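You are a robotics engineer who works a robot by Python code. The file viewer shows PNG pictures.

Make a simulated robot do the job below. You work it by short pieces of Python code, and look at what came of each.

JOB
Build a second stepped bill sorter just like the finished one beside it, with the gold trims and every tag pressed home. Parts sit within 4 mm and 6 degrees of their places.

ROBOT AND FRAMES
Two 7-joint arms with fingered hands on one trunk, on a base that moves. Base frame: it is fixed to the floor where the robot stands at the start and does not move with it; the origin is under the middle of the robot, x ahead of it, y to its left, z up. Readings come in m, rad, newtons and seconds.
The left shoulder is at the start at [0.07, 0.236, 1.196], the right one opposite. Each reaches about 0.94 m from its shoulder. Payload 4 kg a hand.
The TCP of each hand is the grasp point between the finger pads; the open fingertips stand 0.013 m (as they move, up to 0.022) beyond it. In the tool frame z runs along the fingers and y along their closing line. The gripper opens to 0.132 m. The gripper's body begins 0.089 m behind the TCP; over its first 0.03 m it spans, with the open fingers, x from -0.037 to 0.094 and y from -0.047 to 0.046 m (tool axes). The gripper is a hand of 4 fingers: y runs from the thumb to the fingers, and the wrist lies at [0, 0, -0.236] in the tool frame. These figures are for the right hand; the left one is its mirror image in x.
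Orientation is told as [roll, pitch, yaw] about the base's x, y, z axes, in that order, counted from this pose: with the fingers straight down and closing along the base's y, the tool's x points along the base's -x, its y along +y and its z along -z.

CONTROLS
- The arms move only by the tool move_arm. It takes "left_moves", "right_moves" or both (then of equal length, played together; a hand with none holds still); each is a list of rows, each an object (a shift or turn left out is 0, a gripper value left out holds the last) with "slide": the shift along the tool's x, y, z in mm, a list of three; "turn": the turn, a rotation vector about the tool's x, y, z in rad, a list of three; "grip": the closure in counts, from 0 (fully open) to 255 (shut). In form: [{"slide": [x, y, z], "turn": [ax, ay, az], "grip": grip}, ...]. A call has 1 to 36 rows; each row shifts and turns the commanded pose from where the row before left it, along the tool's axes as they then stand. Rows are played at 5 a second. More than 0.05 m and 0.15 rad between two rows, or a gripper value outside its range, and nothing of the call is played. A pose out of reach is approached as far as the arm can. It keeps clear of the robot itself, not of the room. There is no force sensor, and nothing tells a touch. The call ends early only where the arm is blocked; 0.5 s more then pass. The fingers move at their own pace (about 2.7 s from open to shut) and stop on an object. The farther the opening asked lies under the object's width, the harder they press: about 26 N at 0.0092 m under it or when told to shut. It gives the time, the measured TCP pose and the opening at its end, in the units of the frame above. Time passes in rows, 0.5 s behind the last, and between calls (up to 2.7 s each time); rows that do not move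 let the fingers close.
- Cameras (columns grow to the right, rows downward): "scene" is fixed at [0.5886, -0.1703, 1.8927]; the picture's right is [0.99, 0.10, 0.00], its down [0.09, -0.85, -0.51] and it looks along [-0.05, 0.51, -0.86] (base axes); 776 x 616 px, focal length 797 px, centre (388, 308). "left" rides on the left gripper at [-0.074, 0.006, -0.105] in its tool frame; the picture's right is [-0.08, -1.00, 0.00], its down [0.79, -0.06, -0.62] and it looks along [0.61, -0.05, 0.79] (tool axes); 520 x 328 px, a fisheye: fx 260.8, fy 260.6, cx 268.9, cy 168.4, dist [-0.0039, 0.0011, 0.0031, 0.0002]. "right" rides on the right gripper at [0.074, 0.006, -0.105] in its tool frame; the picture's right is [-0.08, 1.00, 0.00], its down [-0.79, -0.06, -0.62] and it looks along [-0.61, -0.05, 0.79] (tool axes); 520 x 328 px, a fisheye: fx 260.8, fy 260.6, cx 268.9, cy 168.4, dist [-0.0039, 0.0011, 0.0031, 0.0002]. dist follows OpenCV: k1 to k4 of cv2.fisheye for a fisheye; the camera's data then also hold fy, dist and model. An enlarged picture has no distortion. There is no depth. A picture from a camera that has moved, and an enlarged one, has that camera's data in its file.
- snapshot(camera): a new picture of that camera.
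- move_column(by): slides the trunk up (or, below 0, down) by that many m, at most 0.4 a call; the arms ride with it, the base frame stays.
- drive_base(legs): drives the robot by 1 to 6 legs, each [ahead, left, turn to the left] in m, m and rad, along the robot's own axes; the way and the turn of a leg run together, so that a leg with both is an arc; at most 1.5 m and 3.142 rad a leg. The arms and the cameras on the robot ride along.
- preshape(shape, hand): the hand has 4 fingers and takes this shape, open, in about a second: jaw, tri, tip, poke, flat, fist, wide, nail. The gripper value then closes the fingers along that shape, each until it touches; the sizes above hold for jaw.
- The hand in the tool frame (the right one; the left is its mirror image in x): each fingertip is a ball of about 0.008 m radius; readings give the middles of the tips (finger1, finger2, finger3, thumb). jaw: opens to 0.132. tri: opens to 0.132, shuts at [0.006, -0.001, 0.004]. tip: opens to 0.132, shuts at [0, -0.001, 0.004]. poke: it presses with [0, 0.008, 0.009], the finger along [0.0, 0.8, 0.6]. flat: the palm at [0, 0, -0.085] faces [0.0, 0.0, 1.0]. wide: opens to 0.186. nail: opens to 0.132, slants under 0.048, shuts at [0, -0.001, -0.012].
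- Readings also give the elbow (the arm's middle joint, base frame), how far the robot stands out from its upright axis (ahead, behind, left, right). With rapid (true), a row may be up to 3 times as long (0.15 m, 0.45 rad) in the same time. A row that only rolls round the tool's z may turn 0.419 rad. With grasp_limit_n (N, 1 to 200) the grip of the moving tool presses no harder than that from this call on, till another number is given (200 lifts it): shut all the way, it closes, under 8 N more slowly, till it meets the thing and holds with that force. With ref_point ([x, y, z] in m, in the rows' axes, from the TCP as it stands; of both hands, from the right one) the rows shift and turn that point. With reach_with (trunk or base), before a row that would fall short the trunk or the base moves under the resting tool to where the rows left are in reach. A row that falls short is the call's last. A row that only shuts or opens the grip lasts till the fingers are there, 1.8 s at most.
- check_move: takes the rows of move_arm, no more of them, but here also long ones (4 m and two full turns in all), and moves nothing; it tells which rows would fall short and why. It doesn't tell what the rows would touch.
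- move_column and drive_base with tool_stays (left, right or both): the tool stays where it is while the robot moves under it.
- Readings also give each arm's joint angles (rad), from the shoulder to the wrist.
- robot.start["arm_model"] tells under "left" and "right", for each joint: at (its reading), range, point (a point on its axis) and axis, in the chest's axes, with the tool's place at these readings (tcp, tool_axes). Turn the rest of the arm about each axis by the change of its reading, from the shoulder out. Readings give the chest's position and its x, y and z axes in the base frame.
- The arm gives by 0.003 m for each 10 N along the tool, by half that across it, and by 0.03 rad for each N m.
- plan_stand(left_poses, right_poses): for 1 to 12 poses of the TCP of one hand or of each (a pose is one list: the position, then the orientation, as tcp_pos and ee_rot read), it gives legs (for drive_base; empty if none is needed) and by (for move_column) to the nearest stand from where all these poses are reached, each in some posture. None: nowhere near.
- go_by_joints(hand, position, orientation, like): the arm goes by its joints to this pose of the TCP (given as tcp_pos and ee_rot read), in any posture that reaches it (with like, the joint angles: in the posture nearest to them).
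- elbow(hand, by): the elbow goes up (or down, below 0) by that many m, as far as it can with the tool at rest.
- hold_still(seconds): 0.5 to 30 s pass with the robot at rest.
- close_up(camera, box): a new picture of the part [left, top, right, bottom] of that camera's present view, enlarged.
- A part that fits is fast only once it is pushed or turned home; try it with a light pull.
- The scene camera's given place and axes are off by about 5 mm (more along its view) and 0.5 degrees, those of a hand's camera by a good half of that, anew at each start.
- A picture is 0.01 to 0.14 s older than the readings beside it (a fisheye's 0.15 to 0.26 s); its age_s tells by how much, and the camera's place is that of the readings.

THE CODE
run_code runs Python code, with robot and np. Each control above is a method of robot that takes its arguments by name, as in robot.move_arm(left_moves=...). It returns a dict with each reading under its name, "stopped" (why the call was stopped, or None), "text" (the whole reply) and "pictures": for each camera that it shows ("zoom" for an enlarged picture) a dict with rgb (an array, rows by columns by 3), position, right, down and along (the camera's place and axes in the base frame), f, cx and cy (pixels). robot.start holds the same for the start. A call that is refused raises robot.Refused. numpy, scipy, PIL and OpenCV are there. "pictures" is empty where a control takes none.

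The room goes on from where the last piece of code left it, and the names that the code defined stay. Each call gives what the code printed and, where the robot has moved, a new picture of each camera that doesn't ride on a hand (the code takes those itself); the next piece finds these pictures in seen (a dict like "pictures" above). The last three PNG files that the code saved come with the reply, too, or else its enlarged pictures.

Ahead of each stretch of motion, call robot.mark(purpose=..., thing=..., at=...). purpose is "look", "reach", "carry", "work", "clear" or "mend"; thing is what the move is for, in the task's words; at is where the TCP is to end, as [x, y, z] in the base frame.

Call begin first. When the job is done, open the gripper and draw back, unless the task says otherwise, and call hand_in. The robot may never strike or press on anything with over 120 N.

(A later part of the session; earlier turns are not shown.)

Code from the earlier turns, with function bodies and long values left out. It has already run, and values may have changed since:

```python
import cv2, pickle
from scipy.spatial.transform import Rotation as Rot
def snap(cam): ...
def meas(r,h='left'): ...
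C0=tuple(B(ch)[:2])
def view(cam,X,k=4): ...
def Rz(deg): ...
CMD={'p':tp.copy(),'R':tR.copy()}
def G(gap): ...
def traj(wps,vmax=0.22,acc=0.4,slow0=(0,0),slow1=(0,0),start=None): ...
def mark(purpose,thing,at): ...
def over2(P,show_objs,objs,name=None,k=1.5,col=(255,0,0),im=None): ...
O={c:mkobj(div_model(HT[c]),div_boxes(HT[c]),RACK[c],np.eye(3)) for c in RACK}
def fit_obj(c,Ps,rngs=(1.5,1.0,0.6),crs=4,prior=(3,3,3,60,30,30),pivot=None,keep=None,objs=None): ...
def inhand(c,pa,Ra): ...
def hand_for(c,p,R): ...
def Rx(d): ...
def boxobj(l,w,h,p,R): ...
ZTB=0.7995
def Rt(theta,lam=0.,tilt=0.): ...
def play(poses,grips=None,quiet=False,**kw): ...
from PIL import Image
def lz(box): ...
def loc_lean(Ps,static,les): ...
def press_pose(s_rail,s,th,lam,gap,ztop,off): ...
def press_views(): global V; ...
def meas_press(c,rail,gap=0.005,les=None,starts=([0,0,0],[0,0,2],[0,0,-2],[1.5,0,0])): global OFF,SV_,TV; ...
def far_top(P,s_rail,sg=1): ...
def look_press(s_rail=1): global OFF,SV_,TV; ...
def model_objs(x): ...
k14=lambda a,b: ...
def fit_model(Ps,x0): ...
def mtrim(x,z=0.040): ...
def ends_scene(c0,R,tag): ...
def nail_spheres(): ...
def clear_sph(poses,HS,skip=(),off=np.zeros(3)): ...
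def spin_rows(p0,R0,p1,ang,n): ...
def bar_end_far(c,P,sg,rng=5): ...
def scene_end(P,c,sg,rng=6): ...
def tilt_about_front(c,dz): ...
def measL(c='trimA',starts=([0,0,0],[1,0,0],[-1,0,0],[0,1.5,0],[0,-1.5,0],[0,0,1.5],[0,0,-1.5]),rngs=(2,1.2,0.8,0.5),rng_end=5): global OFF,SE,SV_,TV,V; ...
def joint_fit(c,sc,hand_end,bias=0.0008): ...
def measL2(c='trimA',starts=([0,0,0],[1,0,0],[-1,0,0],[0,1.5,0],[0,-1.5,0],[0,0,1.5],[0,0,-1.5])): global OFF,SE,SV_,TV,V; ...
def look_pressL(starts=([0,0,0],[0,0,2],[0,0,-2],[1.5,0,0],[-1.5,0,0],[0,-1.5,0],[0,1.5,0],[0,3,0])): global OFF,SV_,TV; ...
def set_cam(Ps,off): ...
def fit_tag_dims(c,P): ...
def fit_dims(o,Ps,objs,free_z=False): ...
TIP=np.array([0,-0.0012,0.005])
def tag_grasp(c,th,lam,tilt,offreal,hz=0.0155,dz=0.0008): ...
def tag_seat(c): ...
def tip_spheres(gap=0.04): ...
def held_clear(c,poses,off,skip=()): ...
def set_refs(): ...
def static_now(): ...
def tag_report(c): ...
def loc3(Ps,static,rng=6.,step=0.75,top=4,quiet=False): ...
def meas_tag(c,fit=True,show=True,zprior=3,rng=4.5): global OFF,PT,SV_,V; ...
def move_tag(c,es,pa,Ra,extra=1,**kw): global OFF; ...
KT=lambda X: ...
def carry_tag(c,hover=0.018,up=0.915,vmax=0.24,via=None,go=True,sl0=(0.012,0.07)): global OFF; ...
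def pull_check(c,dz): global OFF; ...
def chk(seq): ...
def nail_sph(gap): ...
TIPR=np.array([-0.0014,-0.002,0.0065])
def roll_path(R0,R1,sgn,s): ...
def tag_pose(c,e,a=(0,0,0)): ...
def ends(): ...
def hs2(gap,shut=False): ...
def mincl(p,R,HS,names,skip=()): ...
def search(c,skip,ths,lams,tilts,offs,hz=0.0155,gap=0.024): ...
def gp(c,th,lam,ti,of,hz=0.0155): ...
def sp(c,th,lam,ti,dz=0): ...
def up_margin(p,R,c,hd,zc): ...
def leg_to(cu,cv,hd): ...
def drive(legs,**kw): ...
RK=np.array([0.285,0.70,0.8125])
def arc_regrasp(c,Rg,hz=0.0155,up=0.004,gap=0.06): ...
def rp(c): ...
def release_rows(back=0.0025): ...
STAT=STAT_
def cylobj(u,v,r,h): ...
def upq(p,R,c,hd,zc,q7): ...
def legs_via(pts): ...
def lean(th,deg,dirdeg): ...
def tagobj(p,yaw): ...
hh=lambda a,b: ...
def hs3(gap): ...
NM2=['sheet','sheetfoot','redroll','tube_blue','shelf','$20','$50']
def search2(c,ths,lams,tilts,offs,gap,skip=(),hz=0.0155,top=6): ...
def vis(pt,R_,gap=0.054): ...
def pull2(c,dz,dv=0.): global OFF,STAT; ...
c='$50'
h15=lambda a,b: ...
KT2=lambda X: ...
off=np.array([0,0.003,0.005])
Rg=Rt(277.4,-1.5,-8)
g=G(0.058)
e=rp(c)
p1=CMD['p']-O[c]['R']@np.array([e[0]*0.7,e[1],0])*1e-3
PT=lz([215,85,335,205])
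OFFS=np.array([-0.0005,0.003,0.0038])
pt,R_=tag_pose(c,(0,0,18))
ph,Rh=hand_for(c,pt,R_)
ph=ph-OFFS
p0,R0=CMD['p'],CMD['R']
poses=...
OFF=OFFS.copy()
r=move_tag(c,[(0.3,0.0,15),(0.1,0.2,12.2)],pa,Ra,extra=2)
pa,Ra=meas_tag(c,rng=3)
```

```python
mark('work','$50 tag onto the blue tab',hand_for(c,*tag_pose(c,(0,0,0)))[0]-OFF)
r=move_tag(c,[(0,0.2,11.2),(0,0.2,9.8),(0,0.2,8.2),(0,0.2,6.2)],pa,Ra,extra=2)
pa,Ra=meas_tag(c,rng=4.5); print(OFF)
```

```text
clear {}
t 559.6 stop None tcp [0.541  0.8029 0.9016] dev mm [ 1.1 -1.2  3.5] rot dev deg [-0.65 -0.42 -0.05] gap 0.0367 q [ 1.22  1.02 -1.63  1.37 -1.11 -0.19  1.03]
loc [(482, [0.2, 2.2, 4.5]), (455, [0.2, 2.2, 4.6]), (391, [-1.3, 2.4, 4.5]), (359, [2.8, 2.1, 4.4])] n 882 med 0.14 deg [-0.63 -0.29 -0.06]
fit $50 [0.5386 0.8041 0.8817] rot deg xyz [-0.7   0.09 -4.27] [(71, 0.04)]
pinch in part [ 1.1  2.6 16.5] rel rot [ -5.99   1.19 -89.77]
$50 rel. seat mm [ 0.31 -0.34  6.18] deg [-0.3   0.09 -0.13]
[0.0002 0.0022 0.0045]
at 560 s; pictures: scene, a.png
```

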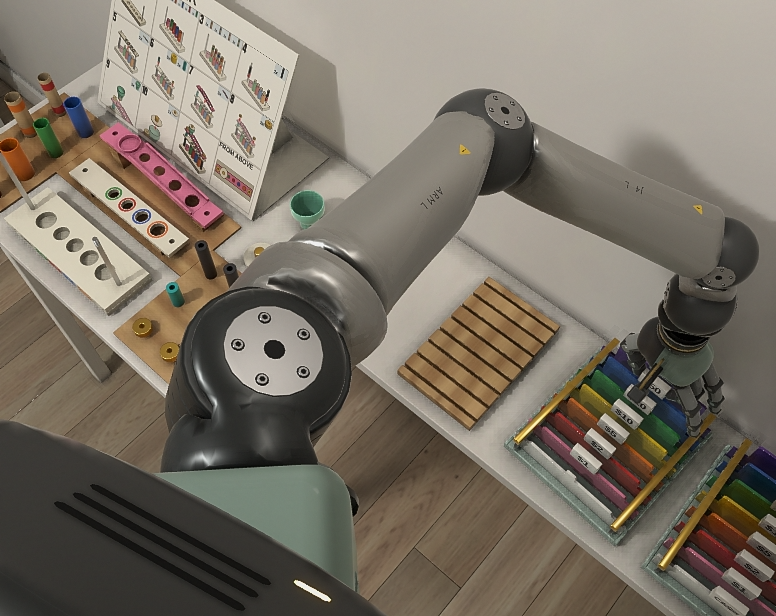

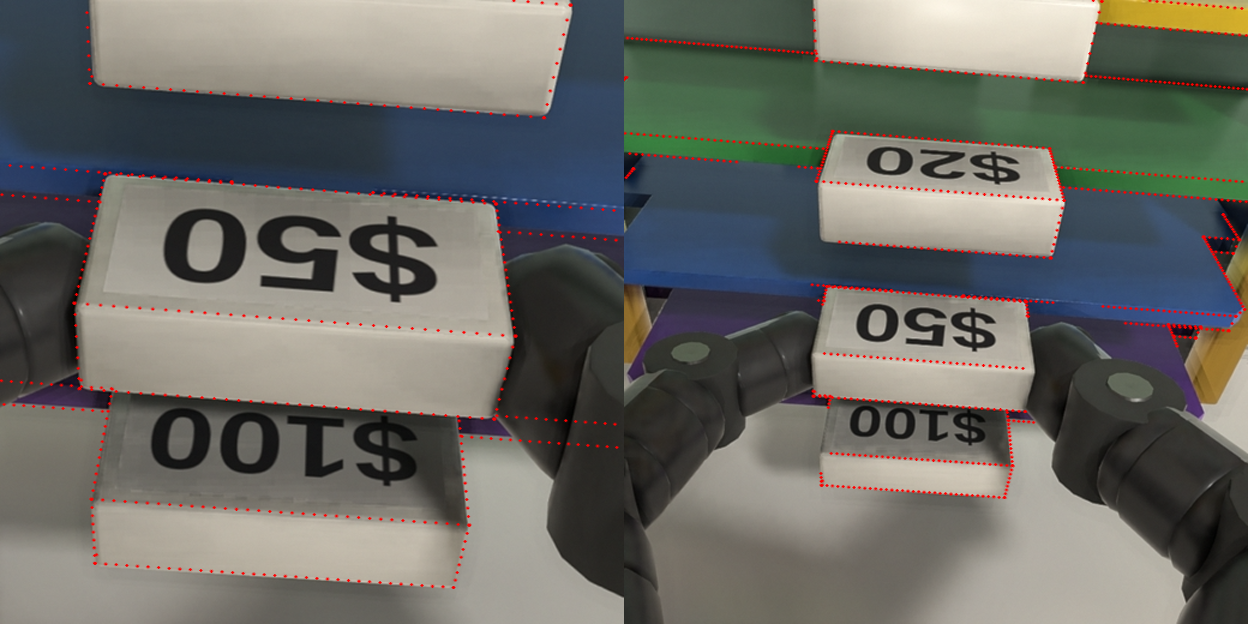

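```python
OFF0=OFF.copy()
r=move_tag(c,[(0.1,0,3.5),(0.1,0,0.5),(0.1,0,-2.5),(0.1,0,-5.3),(0.1,0,-7.8)],pa,Ra,extra=2)
OFF=OFF0+[0,0,0.006]
pa,Ra=meas_tag(c,rng=4.5); print(OFF)
```

```text
clear {'blue': 0.5}
t 561.1 stop None tcp [0.5381 0.8044 0.8938] dev mm [-1.6  0.1  9.7] rot dev deg [ 0.04 -0.33 -0.06] gap 0.0376 q [ 1.2   1.01 -1.63  1.36 -1.08 -0.2   1.03]
loc [(475, [0.2, 3.4, 10.6]), (449, [0.2, 3.3, 10.7]), (369, [-2.2, 3.6, 10.6]), (361, [1.9, 3.3, 10.6])] n 865 med 0.14 deg [-0.14 -0.34 -0.  ]
fit $50 [0.5384 0.8057 0.8752] rot deg xyz [-0.13  0.01 -4.16] [(72, 0.04)]
pinch in part [ 1.1  2.5 15.1] rel rot [ -6.64   1.89 -89.86]
$50 rel. seat mm [-0.04  1.32 -0.31] deg [ 0.27  0.01 -0.02]
[0.0002 0.0034 0.0106]
at 561 s; pictures: scene, a.png
```

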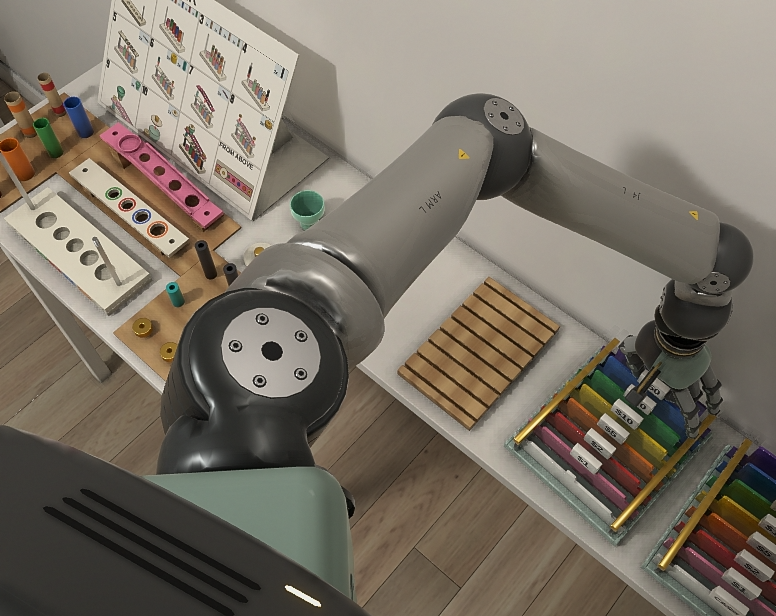

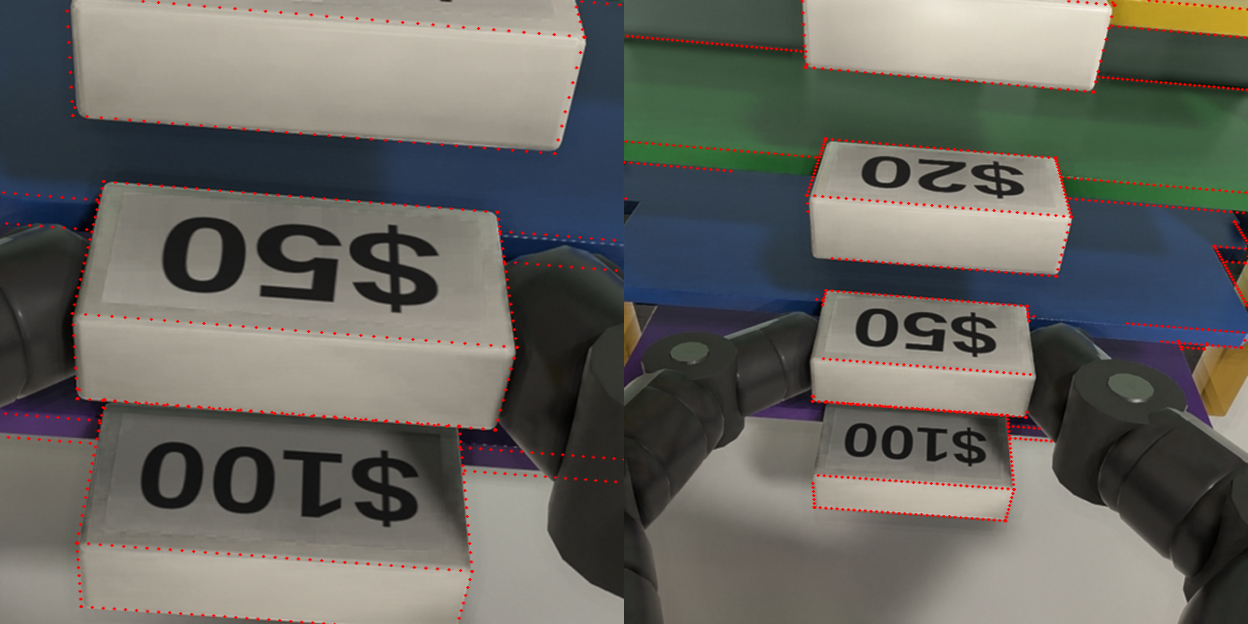

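```python
pa,Ra=pull2(c,0.0112,dv=-0.0004)
```

```text
t 562.2 stop None tcp [0.5411 0.8016 0.8989] dev mm [ 1.4 -2.3  3.6] rot dev deg [-0.3  -0.19 -0.22] gap 0.0371 q [ 1.21  1.02 -1.62  1.38 -1.1  -0.2   1.04]
loc [(422, [0.9, 1.7, 3.0]), (395, [0.9, 1.6, 3.2]), (340, [1.8, 1.7, 3.0]), (324, [-1.4, 1.9, 3.0])] n 782 med 0.15 deg [-0.35 -0.26 -0.2 ]
fit $50 [0.5392 0.8038 0.8773] rot deg xyz [ 1.02  0.31 -4.47] [(73, 0.04)]
pinch in part [ 1.   2.7 16.5] rel rot [ -6.64   3.   -89.97]
$50 rel. seat mm [ 0.9  -0.53  1.84] deg [ 1.42  0.31 -0.32]
OFF [0.0009 0.0017 0.003 ] unloaded [0.0002 0.0022 0.0045]
fit blue [0.5384 0.8039 0.8034] rot deg xyz [-0.3   0.02 -4.19] [(14, 0.09), (32, 0.12), (3, 0.13), (1, 0.08)]
divider moved [0.0909 0.0255 0.9329]
$50 rel. seat mm [ 0.79 -0.42  0.91] deg [ 1.31  0.3  -0.27]
at 562 s; pictures: scene, a.png
```

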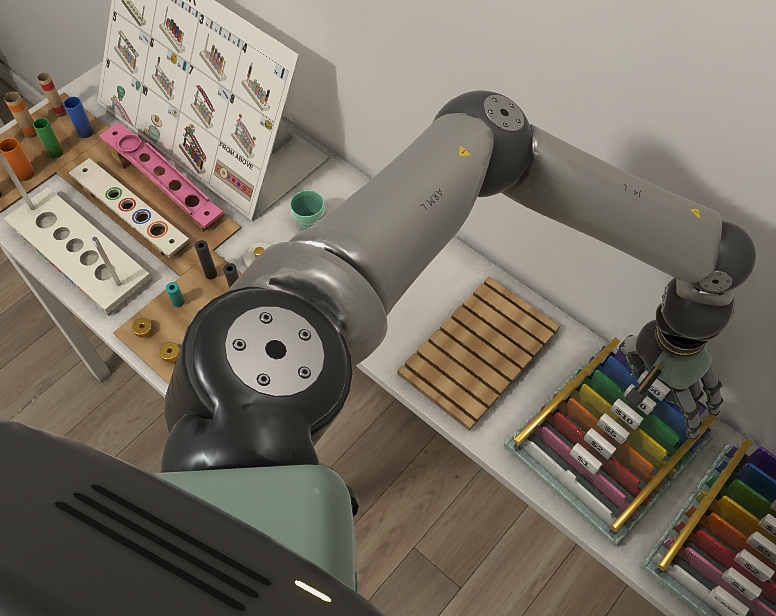

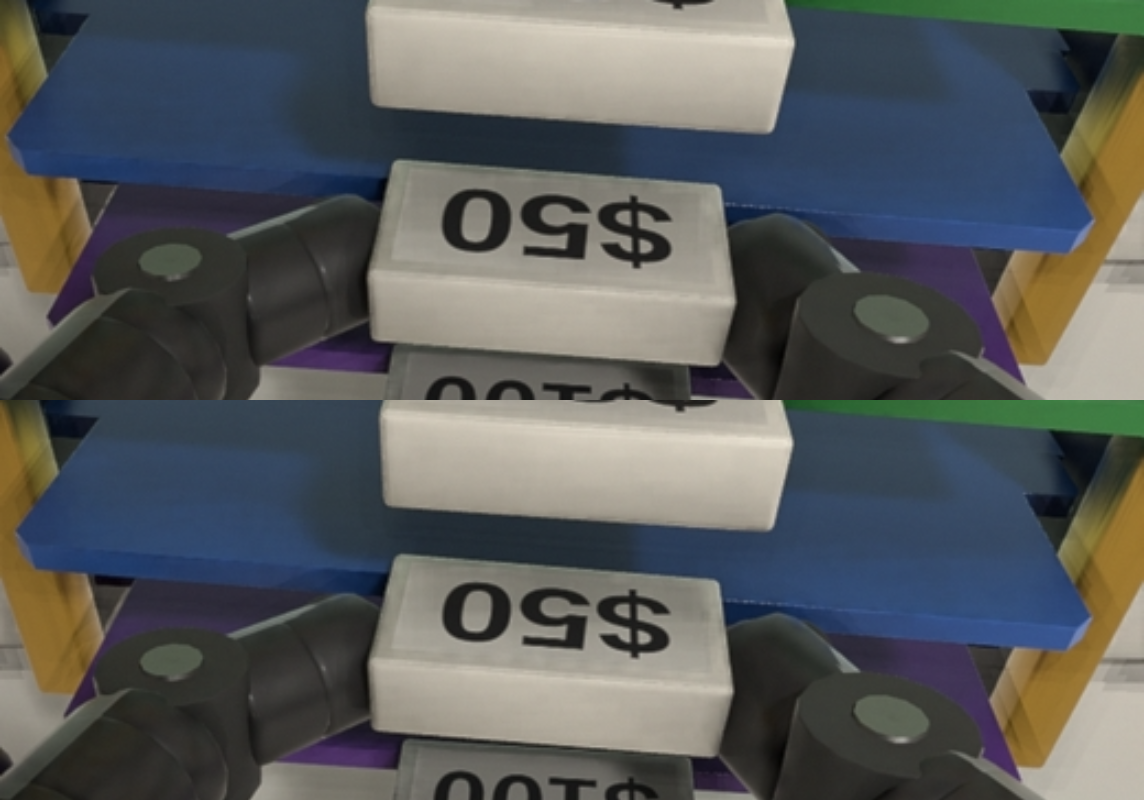

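```python
O[c]['p'],O[c]['R']=tag_seat(c); STAT.append(c); NM2=[k for k in NM2 if k not in('$20','$50')]
O['sheetprop']=boxobj(0.25,0.18,0.26,np.array([-0.352,0.765,ZTB]),np.eye(3)); O['sheetprop']['boxes']=[(np.array([-0.125,-0.03,0]),np.array([0.125,0.09,0.1])),(np.array([-0.125,0.02,0]),np.array([0.125,0.09,0.2]))]
pre=release_rows(0.0035); p0,R0=CMD['p'].copy(),CMD['R']
rel=np.array([C0[0]+0.40,C0[1]-0.024,0])
RC=Rt(266,-3,-10); pC,_=gp('CASH',266,-3,-10,-0.008,0.016)
pe=np.array([-0.66,0.63,0.975])+rel; Re=Rt(266,-2,-6)
poses,fr=traj([(p0+[0,0,0.05],R0,0.03),(pe,Re)],vmax=0.24,slow0=(0.012,0.08),start=pre[-1])
wpsC=[(np.array([-0.715,0.72,0.945]),RC,0.04),(np.array([-0.712,0.808,0.865]),RC,0.035),(pC+[-0.004,-0.001,0.026],RC)]
pc_,_=traj(wpsC,vmax=0.22,slow1=(0.03,0.08),start=(pe-rel,Re))
print(len(pc_),clear_sph(pc_,hs2(0.028)),clear_sph([pc_[-1],(pC,RC)],hs3(0.026)))
ck=chk(pre+poses+[(p+rel,R) for p,R in pc_[::2]]+[(pC+rel,RC)]); cl=clear_sph(poses,hs2(0.054),off=OFF0); print(len(poses),cl,ck)
```

```text
11 {} {'shelf': 6.9, 'sheetfoot': 7.1, 'CASH': 5.9}
12 {'$50': 4.2} every row is in reach
at 562 s; pictures: scene
```

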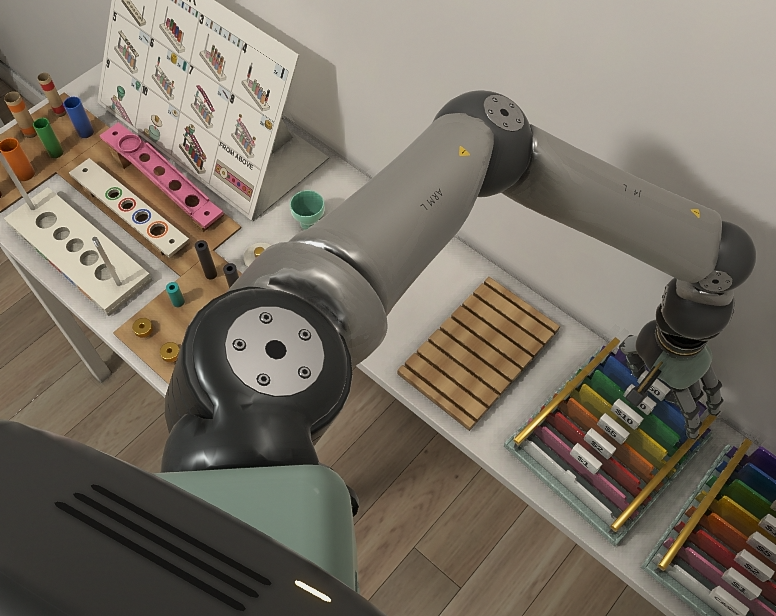

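```python
mark('clear','$50 tag',pe); g=G(0.054)
r=play(pre+poses,[None,g,g,g,g]+[g]*4+[G(0.026)]*(len(poses)-4))
c='CASH'; mark('reach','CASH tag',pC)
r=drive(legs_via([(0.28,0.024,45),(-0.40,0.024,45)]))
pm_,Rm_=meas(r); CMD['p']=pm_-np.array([-0.001,0,0.002])
poses,fr=traj(wpsC,vmax=0.22,slow1=(0.03,0.08))
cl=clear_sph(poses,hs2(0.028)); ck=chk(poses+[(pC,RC)]); print(len(poses),cl,ck)
```

```text
t 566.0 stop None tcp [0.214  0.6998 0.9773] dev mm [-0.5 -1.   2.3] rot dev deg [-0.47 -0.37 -0.37] gap 0.0245 q [ 1.2   1.97 -1.74  1.96 -0.94 -0.08  0.66]
stopped None
stand [-0.398  0.017] 45.9 1.3996
tcp [-0.671   0.6169  0.9773] dev [ 1.8 -0.1  2.3] [-0.51 -0.26 -0.65]
11 {} every row is in reach
at 571 s; pictures: scene
```

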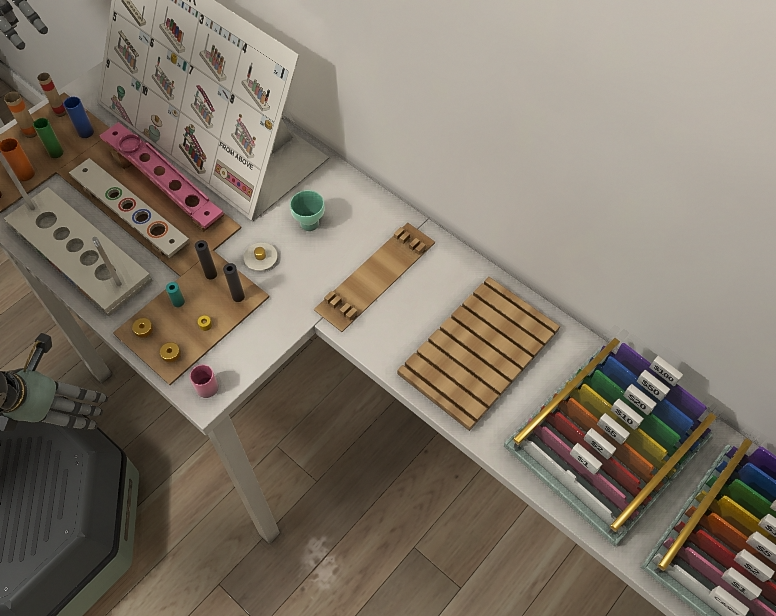

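```python
g=G(0.026)
r=play(poses+[poses[-1]]*2,[g]*(len(poses)+2))
off=np.array([-0.001,0.0,0.004])
V=snap('left'); PT=lz([225,65,345,185]); pa,Ra=set_cam([PT],off); PT['caps']=[]
fit_obj(c,[PT],crs=5,rngs=(1.2,0.7,0.4),prior=(4,4,2,2,2,60),pivot=(0,0,0.011)); e=rp(c)
Image.fromarray(np.hstack([cv2.resize(V['rgb'],None,fx=1.5,fy=1.5)[:490],over2(PT,[O[c]],O.values(),k=490/PT['rgb'].shape[0])[:490]])).save('a.png')
```

```text
t 574.2 stop None tcp [-0.6289  0.8113  0.8464] dev mm [-0.5 -2.5 -0.1] rot dev deg [-0.61 -0.05 -0.63] gap 0.0248 q [ 1.09  1.3  -1.89  1.02 -0.63  0.22  0.58]
fit CASH [-0.6278  0.8266  0.7986] rot deg xyz [ 0.01  0.   86.35] [(71, 0.04)]
real pinch in tag [-14.2   1.3  44.1]
at 574 s; pictures: scene, a.png
```

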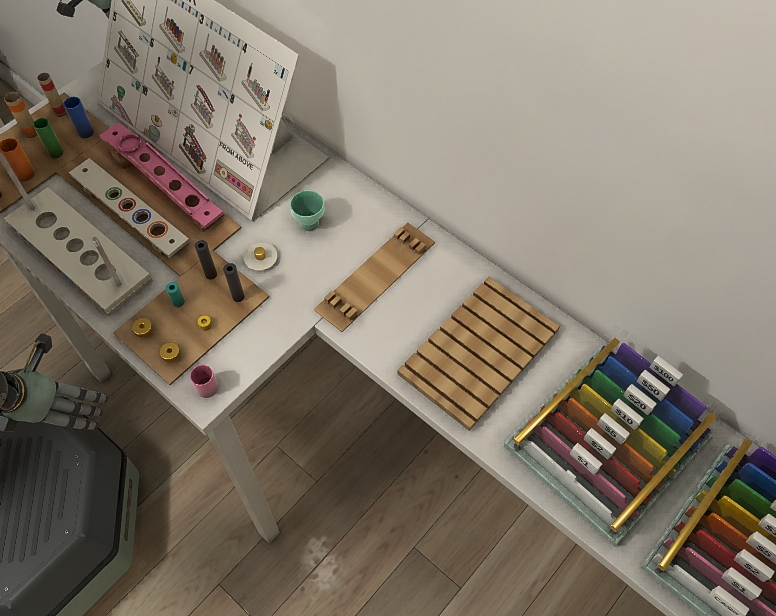

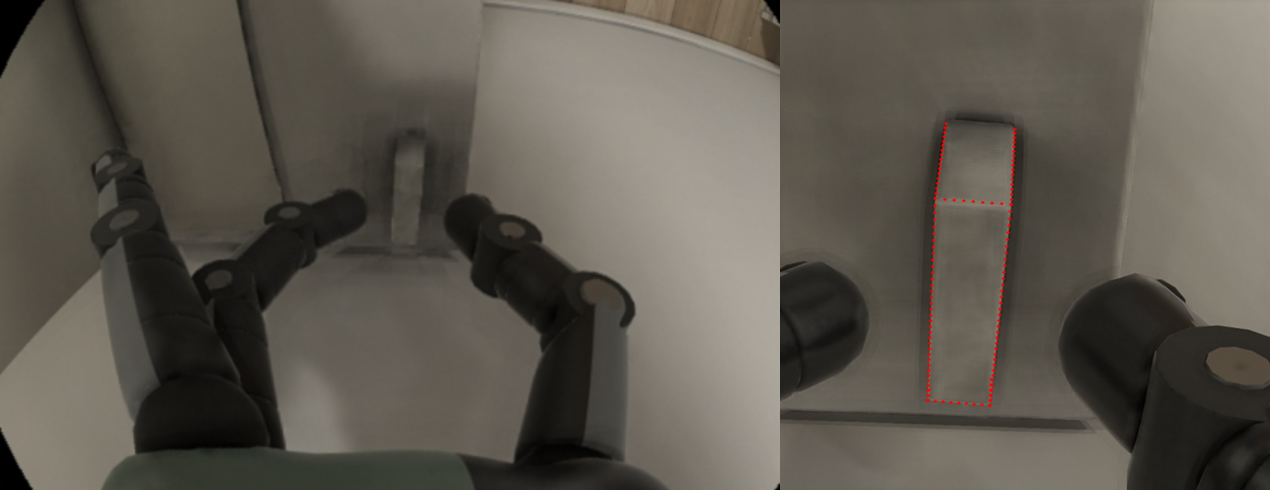

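```python
Rg=RC; pg=CMD['p']+O[c]['R']@(np.array([-9,0,16.3])-e)*1e-3
poses,fr=traj([(pg,Rg)],vmax=0.07); print(chk(poses))
g=G(0.024)
r=play(poses+[poses[-1]]*2,[g]*(len(poses)+2))
V=snap('left'); PT=lz([210,80,350,220]); pa,Ra=set_cam([PT],off); PT['caps']=[]
fit_obj(c,[PT],crs=2.5,rngs=(1.2,0.7,0.4),prior=(3,3,2,2,2,30),pivot=(0,0,0.011)); e=rp(c)
over2(PT,[O[c]],O.values(),'a.png',k=1.1);
```

```text
every row is in reach
t 575.5 stop None tcp [-0.6254  0.8154  0.8181] dev mm [ 1.3 -3.5 -0.6] rot dev deg [-0.61 -0.05 -0.63] gap 0.023 q [ 1.    1.21 -1.89  0.89 -0.56  0.28  0.6 ]
fit CASH [-0.6277  0.826   0.8003] rot deg xyz [ 0.01 -0.   86.46] [(83, 0.02)]
real pinch in tag [-8.2  0.2 14.7]
at 576 s; pictures: scene, a.png
```

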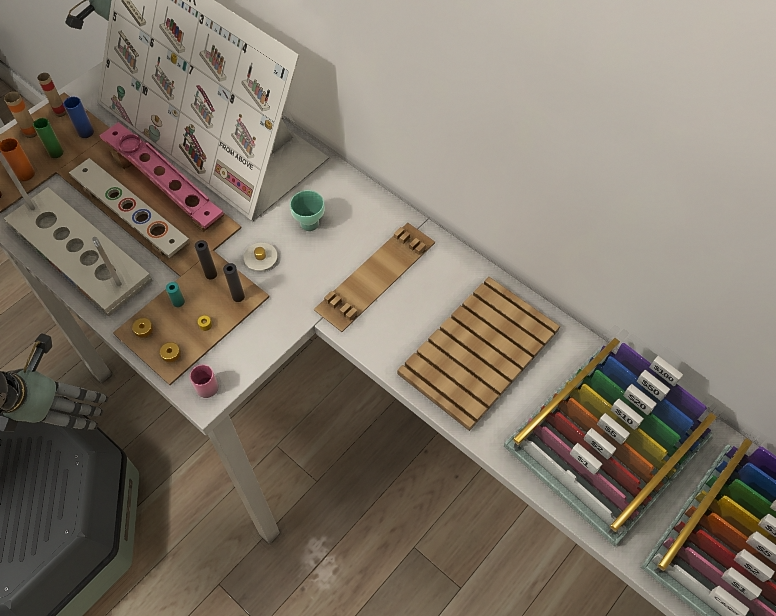

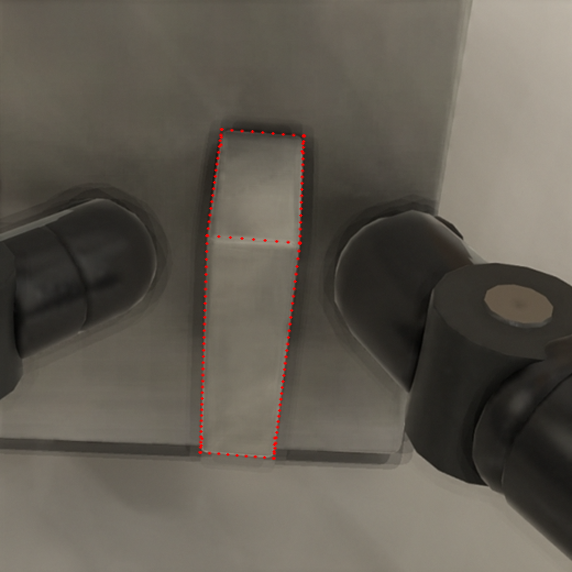

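```python
p0=CMD['p']+[0,0,0.001]; g=G(0.004)
r=play([(p0,Rg)]*3,[G(0.024),g,g],grasp_limit_n=18)
mark('carry','CASH tag',[0.29,0.70,0.832])
dl=np.array([-0.004,-0.004,0.02])
r=play([(p0+[0,0,0.005],Rg),(p0+[-0.001,-0.002,0.013],Rg),(p0+dl,Rg),(p0+dl,Rg)],[g]*4); print(r['left_fingertips'])
V=snap('left'); PT=lz([210,80,350,220]); pa,Ra=set_cam([PT],off); PT['caps']=[]
O[c]['R']=Rz(86)@Rx(-2); O[c]['p']=pa+Ra@TIPR-O[c]['R']@[-0.008,0,0.016]
KT2=lambda X:(np.abs(X[:,0]+0.008)>0.008)|(X[:,2]>0.0215)
fit_obj(c,[PT],crs=2.5,rngs=(2,1.5,1.0,0.6,0.4),prior=(3,3,1.5,80,30,80),pivot=(-0.008,0,0.016),keep=KT2); inhand(c,pa,Ra); rp(c)
over2(PT,[O[c]],O.values(),'a.png',k=1.1);
```

```text
t 577.2 stop None tcp [-0.6258  0.8166  0.8191] dev mm [ 0.9 -2.3 -0.6] rot dev deg [-0.61 -0.05 -0.63] gap 0.0089 q [ 1.01  1.21 -1.89  0.9  -0.57  0.28  0.6 ]
t 578.2 stop None tcp [-0.6278  0.8121  0.8398] dev mm [ 2.9 -2.8  0.1] rot dev deg [-0.49 -0.06 -0.63] gap 0.0089 q [ 1.05  1.28 -1.88  0.99 -0.62  0.24  0.58]
[[-0.0233, 0.0791, 0.0036], [-0.0002, 0.0096, 0.0035], [0.0233, 0.0831, 0.0016], [-0.0001, -0.0125, 0.0035]]
fit CASH [-0.631   0.8215  0.8211] rot deg xyz [ 0.39  0.29 86.51] [(68, 0.07)]
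pinch in part [-7.1 -0.8 16.9] rel rot [-9.27  4.26  1.1 ]
real pinch in tag [-8.1  0.8 14.6]
at 578 s; pictures: scene, a.png
```

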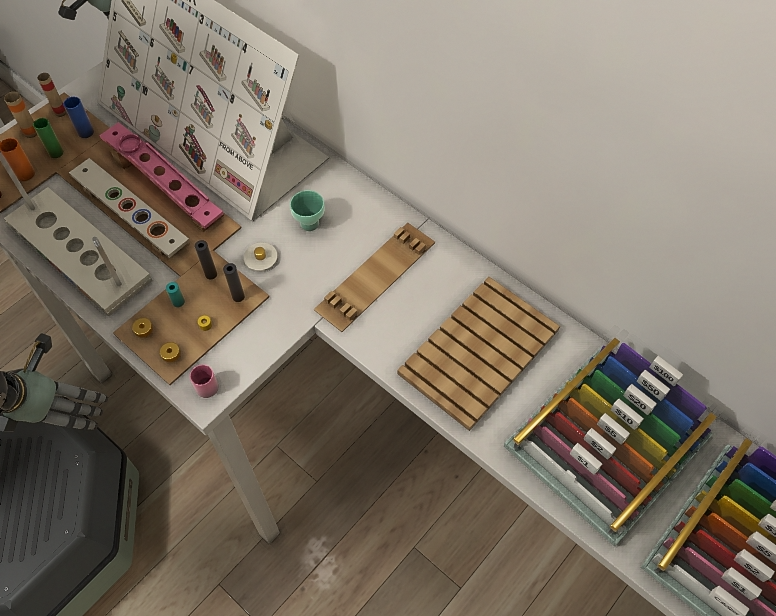

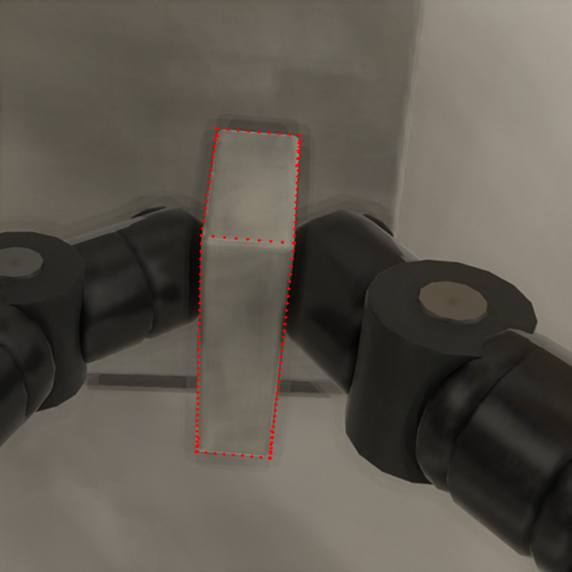

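```python
pS,RS=hand_for(c,np.array([0.285,0.70,0.8125]),Rz(130)); print(pS)
pe=np.array([-0.59,0.62,0.975])
poses,fr=traj([(np.array([-0.70,0.806,0.862]),Rg,0.03),(np.array([-0.70,0.70,0.945]),Rg,0.05),(pe,RS)],vmax=0.22)
cl=clear_sph(poses,hs3(0.012),skip=[c]); ck=chk(poses); print(len(poses),cl,held_clear(c,poses,off),ck)
assert ck.startswith('every') and min(cl.values(),default=9)>8
r=play(poses)
r=drive(legs_via([(0.28,0.024,45),(0.47,0.10,45)]))
pm_,Rm_=meas(r); CMD['p']=pm_-np.array([-0.0005,-0.0005,0.002])
```

```text
[0.2907 0.6945 0.8339]
13 {} {} every row is in reach
t 581.2 stop None tcp [-0.5901  0.6187  0.9771] dev mm [-0.1 -1.3  2.1] rot dev deg [-0.62  0.01 -0.64] gap 0.009 q [ 1.26  1.77 -1.72  2.08 -1.11 -0.32  1.69]
stopped None
stand [0.465 0.1  ] 44.7 1.4009
tcp [0.2881 0.7004 0.9789] dev [ 2.5 -5.6  3.9] [-0.43 -0.32 -0.88]
at 587 s; pictures: scene
```

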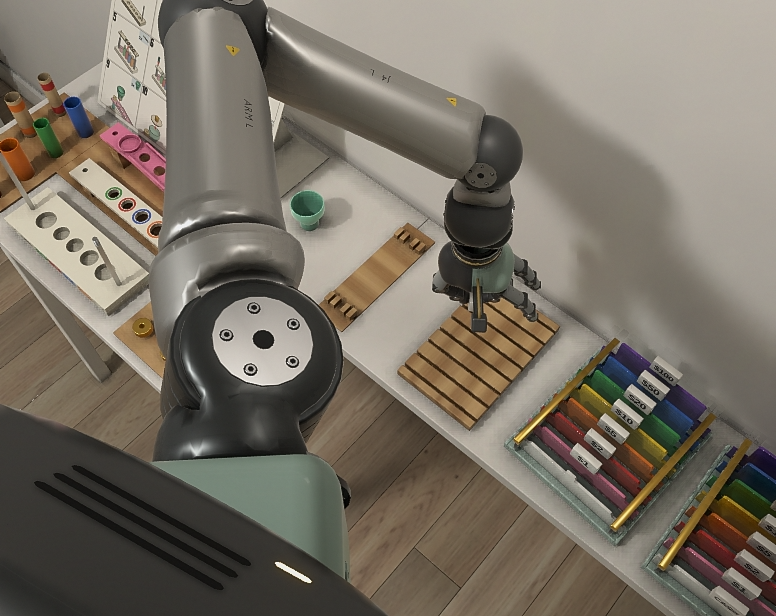

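```python
CMD['R']=Rot.from_rotvec(np.radians([0.15,0.1,0.1])).as_matrix()@Rm_
pS=np.array([0.2907,0.6935,0.8285])
poses,fr=traj([(pS+[0,0,0.003],RS,0),(pS,RS)],vmax=0.2,slow1=(0.016,0.05))
ck=chk(poses); print(ck); assert ck.startswith('every')
r=play(poses+[poses[-1]]*1)
V=snap('left'); PT=lz([190,60,370,240]); S2=view('scene',RK,6)
Image.fromarray(np.hstack([cv2.resize(PT['rgb'],(616,616))[:, :560],S2['rgb'][:,50:750]])).save('a.png')
```

```text
every row is in reach
t 589.0 stop None tcp [0.2907 0.6933 0.8325] dev mm [ 0.  -0.2  4. ] rot dev deg [ 0.02 -0.42  0.15] gap 0.0095 q [ 1.02  1.5  -1.94  1.82 -0.62 -0.4   1.66]
at 589 s; pictures: scene, a.png
```

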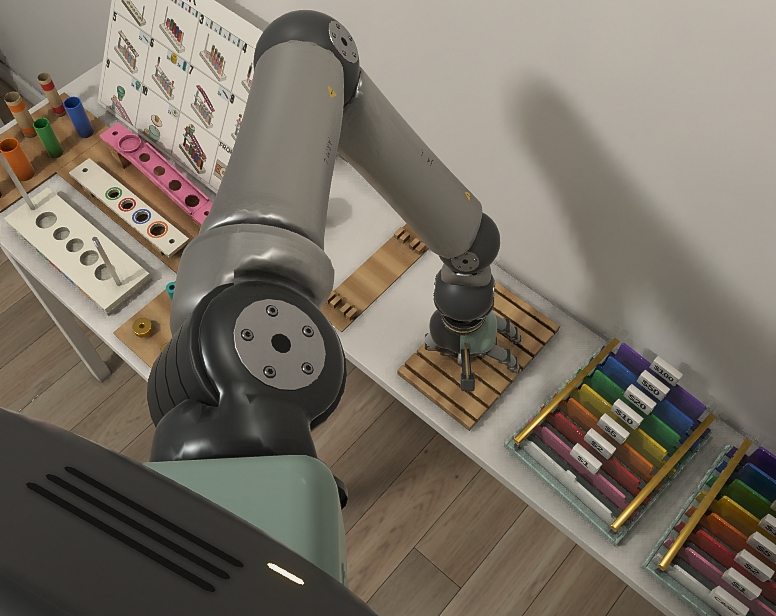

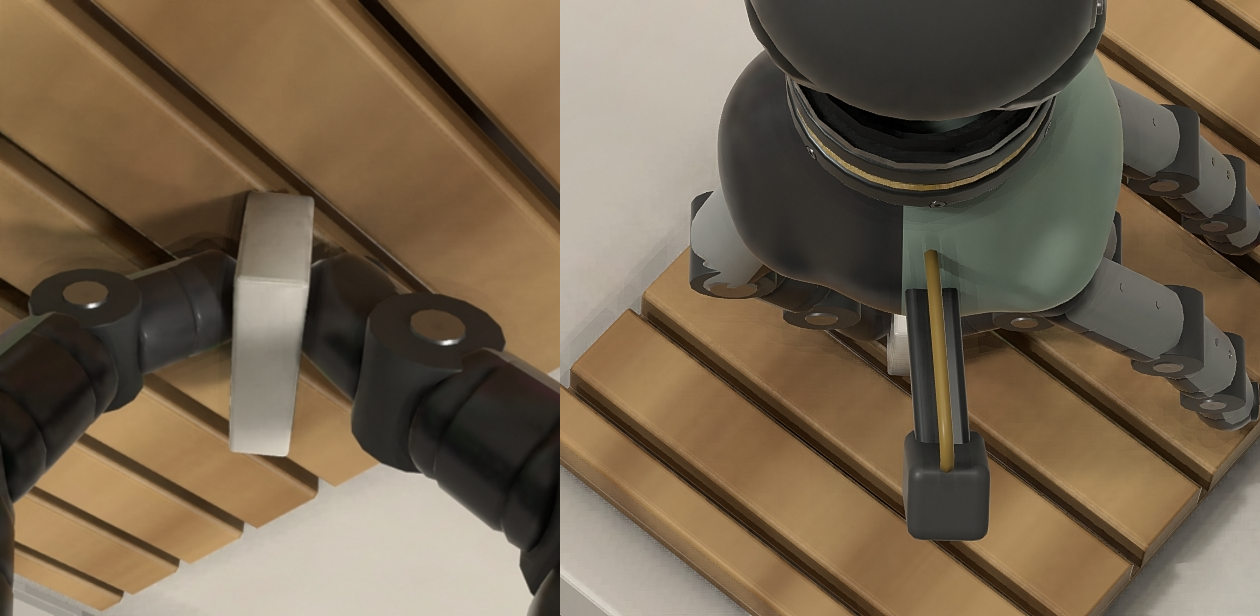

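```python
mark('reach','CASH tag',RK+[0,0,0.02])
r=play([(pS,RS)]*2,[G(0.022),G(0.04)])
V=snap('left'); PT=lz([210,80,350,220]); off=np.array([0.0,0.002,0.005]); pa,Ra=set_cam([PT],off); PT['caps']=[]
O[c]['p']=pa+Ra@O[c]['hp']+[0,0,0.001]; O[c]['R']=Rz(np.degrees(np.arctan2(*(Ra@O[c]['hR'])[[1,0],0])))
fit_obj(c,[PT],crs=2.5,rngs=(1.5,1.0,0.6,0.4),prior=(3,3,1.5,2,2,60),pivot=(0,0,0.011))
over2(PT,[O[c]],O.values(),'a.png',k=1.0);
```

```text
t 591.1 stop None tcp [0.2922 0.6947 0.8325] dev mm [1.5 1.2 4. ] rot dev deg [-0.35 -0.06  0.12] gap 0.0487 q [ 1.02  1.5  -1.93  1.81 -0.63 -0.4   1.67]
fit CASH [0.2845 0.6998 0.8136] rot deg xyz [  0.    -0.   129.57] [(86, 0.04)]
at 591 s; pictures: scene, a.png
```

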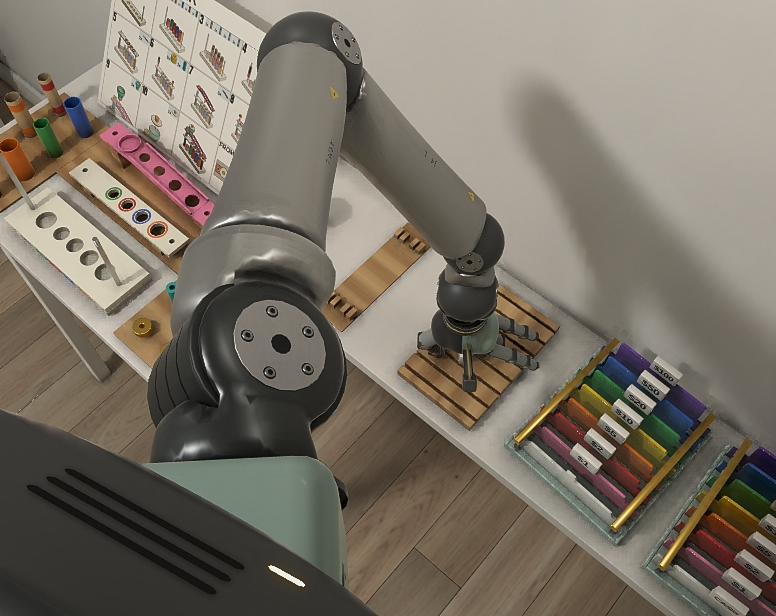

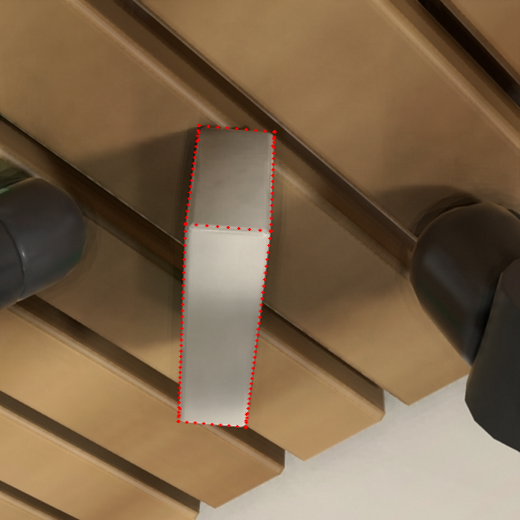

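```python
Rg=Rt(219.5,-4,0)
poses,pg=arc_regrasp(c,Rg,hz=0.016)
cl=clear_sph(poses[2:],hs2(0.058),off=off+[0,0,-0.002]); ck=chk(poses); print(len(poses),cl,ck)
assert ck.startswith('every') and min(cl.values(),default=9)>3
g=G(0.058)
r=play(poses+[poses[-1]]*2,[g]*(len(poses)+2))
V=snap('left'); PT=lz([215,85,335,205]); pa,Ra=set_cam([PT],off); PT['caps']=[]
fit_obj(c,[PT],crs=4,rngs=(1.2,0.7,0.4),prior=(3,3,3,3,3,30),pivot=(0,0,0.015))
e=rp(c); over2(PT,[O[c]],O.values(),'a.png',k=1.1);
```

```text
13 {'bars': 6.6, 'shelf': 6.6, 'CASH': 4.9} every row is in reach
t 594.8 stop None tcp [0.2872 0.6984 0.8328] dev mm [0.7 0.9 1.5] rot dev deg [-0.07 -0.2  -0.13] gap 0.0583 q [ 1.    1.5  -1.86  1.64 -0.71 -0.02  0.02]
fit CASH [0.285  0.7023 0.8154] rot deg xyz [ -0.01  -0.   129.48] [(90, 0.05)]
real pinch in tag [-2.   1.8 14.4]
at 595 s; pictures: scene, a.png
```

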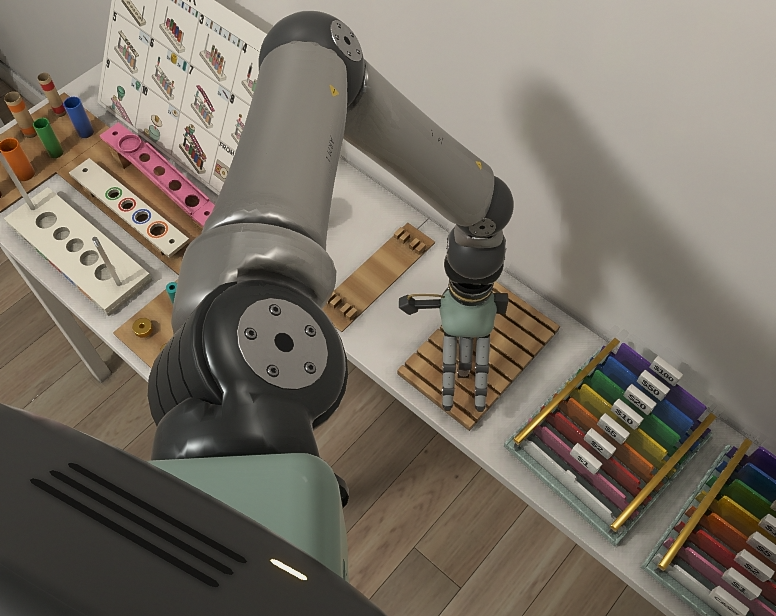

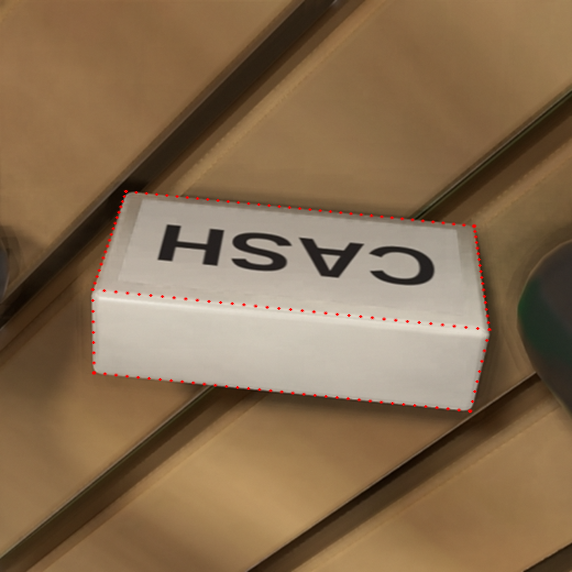

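```python
p1=CMD['p']-O[c]['R']@np.array([e[0]*0.7,e[1]*0.7,e[2]-16.5])*1e-3
r=play([(p1,Rg)]*4,[g,255,255,255],grasp_limit_n=24); print(r['left_fingertips'])
V=snap('left'); PT=lz([215,85,335,205]); pa,Ra=set_cam([PT],off); PT['caps']=[]
fit_obj(c,[PT],crs=4,rngs=(1.2,0.7,0.4),prior=(3,3,3,40,30,30),pivot=(0,0,0.015),keep=KT); inhand(c,pa,Ra); rp(c)
over2(PT,[O[c]],O.values(),'a.png',k=1.1)
OFFS=np.array([0.0012,0.003,0.0038])
pt,R_=tag_pose(c,(0,0,18)); ph,Rh=hand_for(c,pt,R_); ph=ph-OFFS
p0,R0=CMD['p'],CMD['R']
poses,fr=traj([(p0+[0.005,-0.005,0.075],R0,0.045),(ph+[-0.02,-0.004,0.035],Rh,0.03),(ph,Rh)],vmax=0.24,slow0=(0.012,0.07),slow1=(0.015,0.06))
print(len(poses),clear_sph(poses[2:],hs3(0.04),skip=[c],off=OFFS),held_clear(c,poses[2:],OFFS),chk(poses+[(ph-[0,0,0.026],Rh)]),clear_sph([(ph,Rh),(ph-[0,0,0.019],Rh)],hs3(0.04),skip=[c],off=OFFS+Rh@(TIPR-TIP)))
```

```text
t 597.0 stop None tcp [0.2879 0.7004 0.8345] dev mm [1.3 0.9 1.1] rot dev deg [-0.07 -0.2  -0.07] gap 0.0364 q [ 1.    1.5  -1.85  1.63 -0.71 -0.02  0.01]
[[-0.0225, 0.0863, -0.0004], [0.0006, 0.0243, 0.0048], [0.0231, 0.0873, 0.0002], [-0.0002, -0.028, 0.0036]]
fit CASH [0.2865 0.7016 0.8167] rot deg xyz [ -0.39   0.38 129.97] [(72, 0.03)]
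pinch in part [-0.8 -0.1 17.2] rel rot [ 2.71  2.72 90.56]
real pinch in tag [ 0.8  1.3 15.1]
12 {} {'white': 8.7} every row is in reach {'pink': 10.2, 'white': 5.2, 'railR': 9.6, 'trimB': 4.6}
at 597 s; pictures: scene, a.png
```

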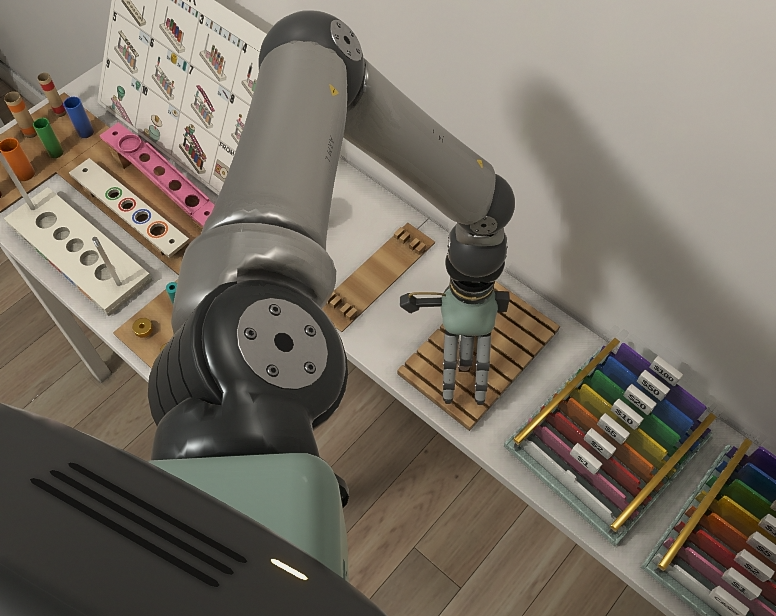

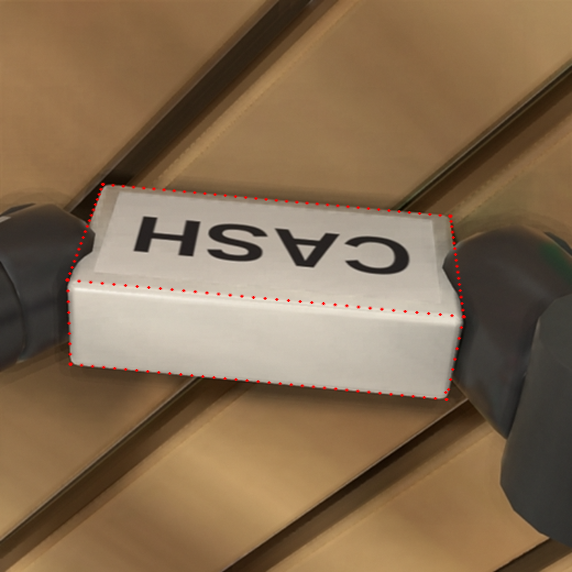

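```python
mark('carry','CASH tag',ph-[0,0,0.018])
r=play(poses+[poses[-1]]*2); OFF=OFFS.copy()
pa,Ra=meas_tag(c,rng=6); print(OFF)
```

```text
t 599.9 stop None tcp [0.5259 0.6333 0.8851] dev mm [ 0.2 -0.1  3.7] rot dev deg [-0.12 -0.15 -0.16] gap 0.0363 q [ 1.13  1.13 -1.68  1.86 -1.05 -0.3   1.36]
loc [(596, [1.0, 4.6, 3.5]), (595, [1.0, 4.6, 3.5]), (548, [1.0, 4.9, 3.2]), (398, [-1.0, 4.6, 3.7])] n 1089 med 0.14 deg [-0.11  0.06 -0.13]
fit CASH [0.5258 0.6379 0.8632] rot deg xyz [  0.17   0.07 175.74] [(66, 0.03)]
pinch in part [-0.9 -0.1 17.2] rel rot [ 0.72  3.93 90.5 ]
CASH rel. seat mm [-0.39  1.54 17.74] deg [ 0.21  0.05 -0.14]
[0.001  0.0046 0.0035]
at 600 s; pictures: scene, a.png
```

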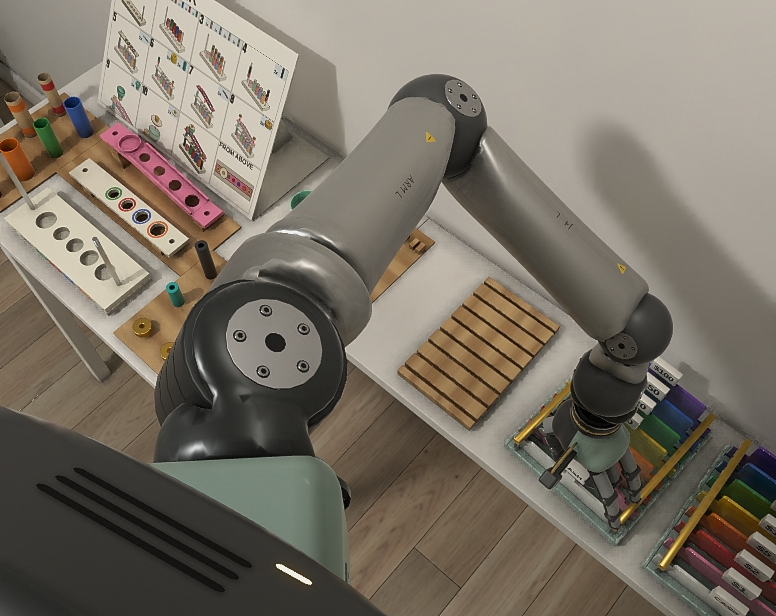

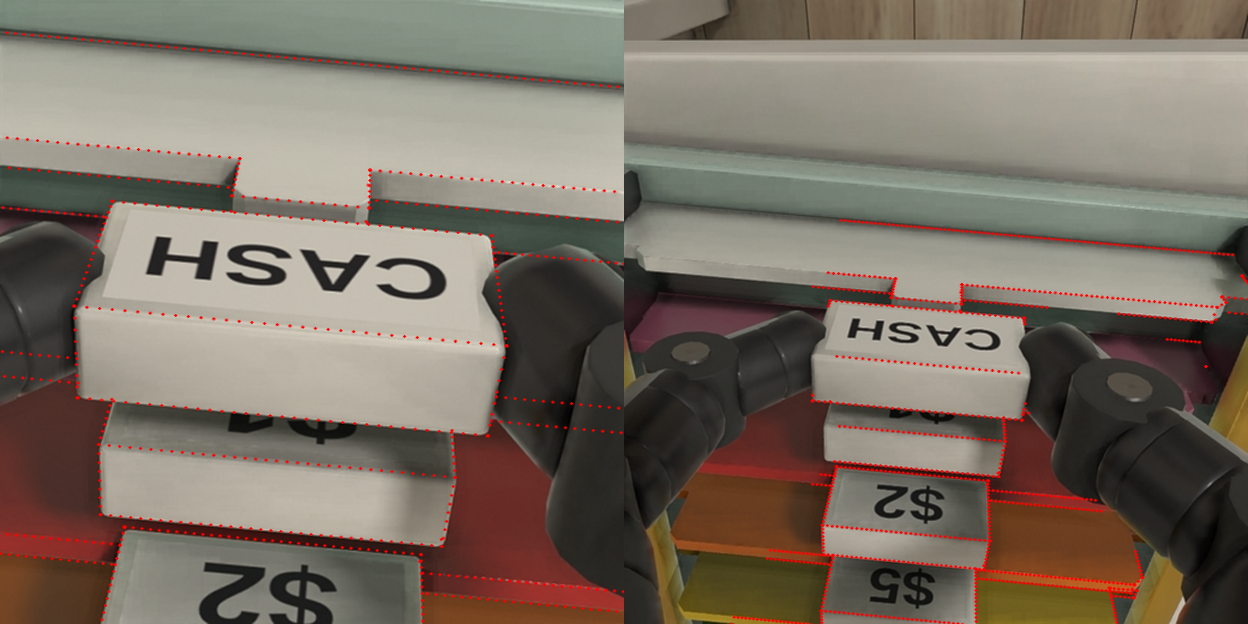

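```python
r=move_tag(c,[(0,0.4,15),(0,0.2,12.2)],pa,Ra,extra=2)
pa,Ra=meas_tag(c,rng=3); print(OFF)
```

```text
clear {}
t 601.0 stop None tcp [0.5261 0.6326 0.8792] dev mm [0.1 0.6 3.4] rot dev deg [-0.33 -0.07 -0.3 ] gap 0.0363 q [ 1.12  1.12 -1.68  1.85 -1.04 -0.31  1.36]
loc [(551, [1.5, 4.4, 3.6]), (550, [1.5, 4.5, 3.6]), (550, [1.5, 4.4, 3.6]), (493, [1.5, 4.9, 3.1])] n 1001 med 0.14 deg [-0.22 -0.02 -0.33]
fit CASH [0.5266 0.6364 0.8578] rot deg xyz [  0.07   0.16 175.64] [(58, 0.04)]
pinch in part [-0.9 -0.1 17.2] rel rot [ 0.52  3.88 90.46]
CASH rel. seat mm [ 0.58  0.08 12.26] deg [ 0.11  0.15 -0.24]
[0.0015 0.0044 0.0036]
at 601 s; pictures: scene, a.png
```

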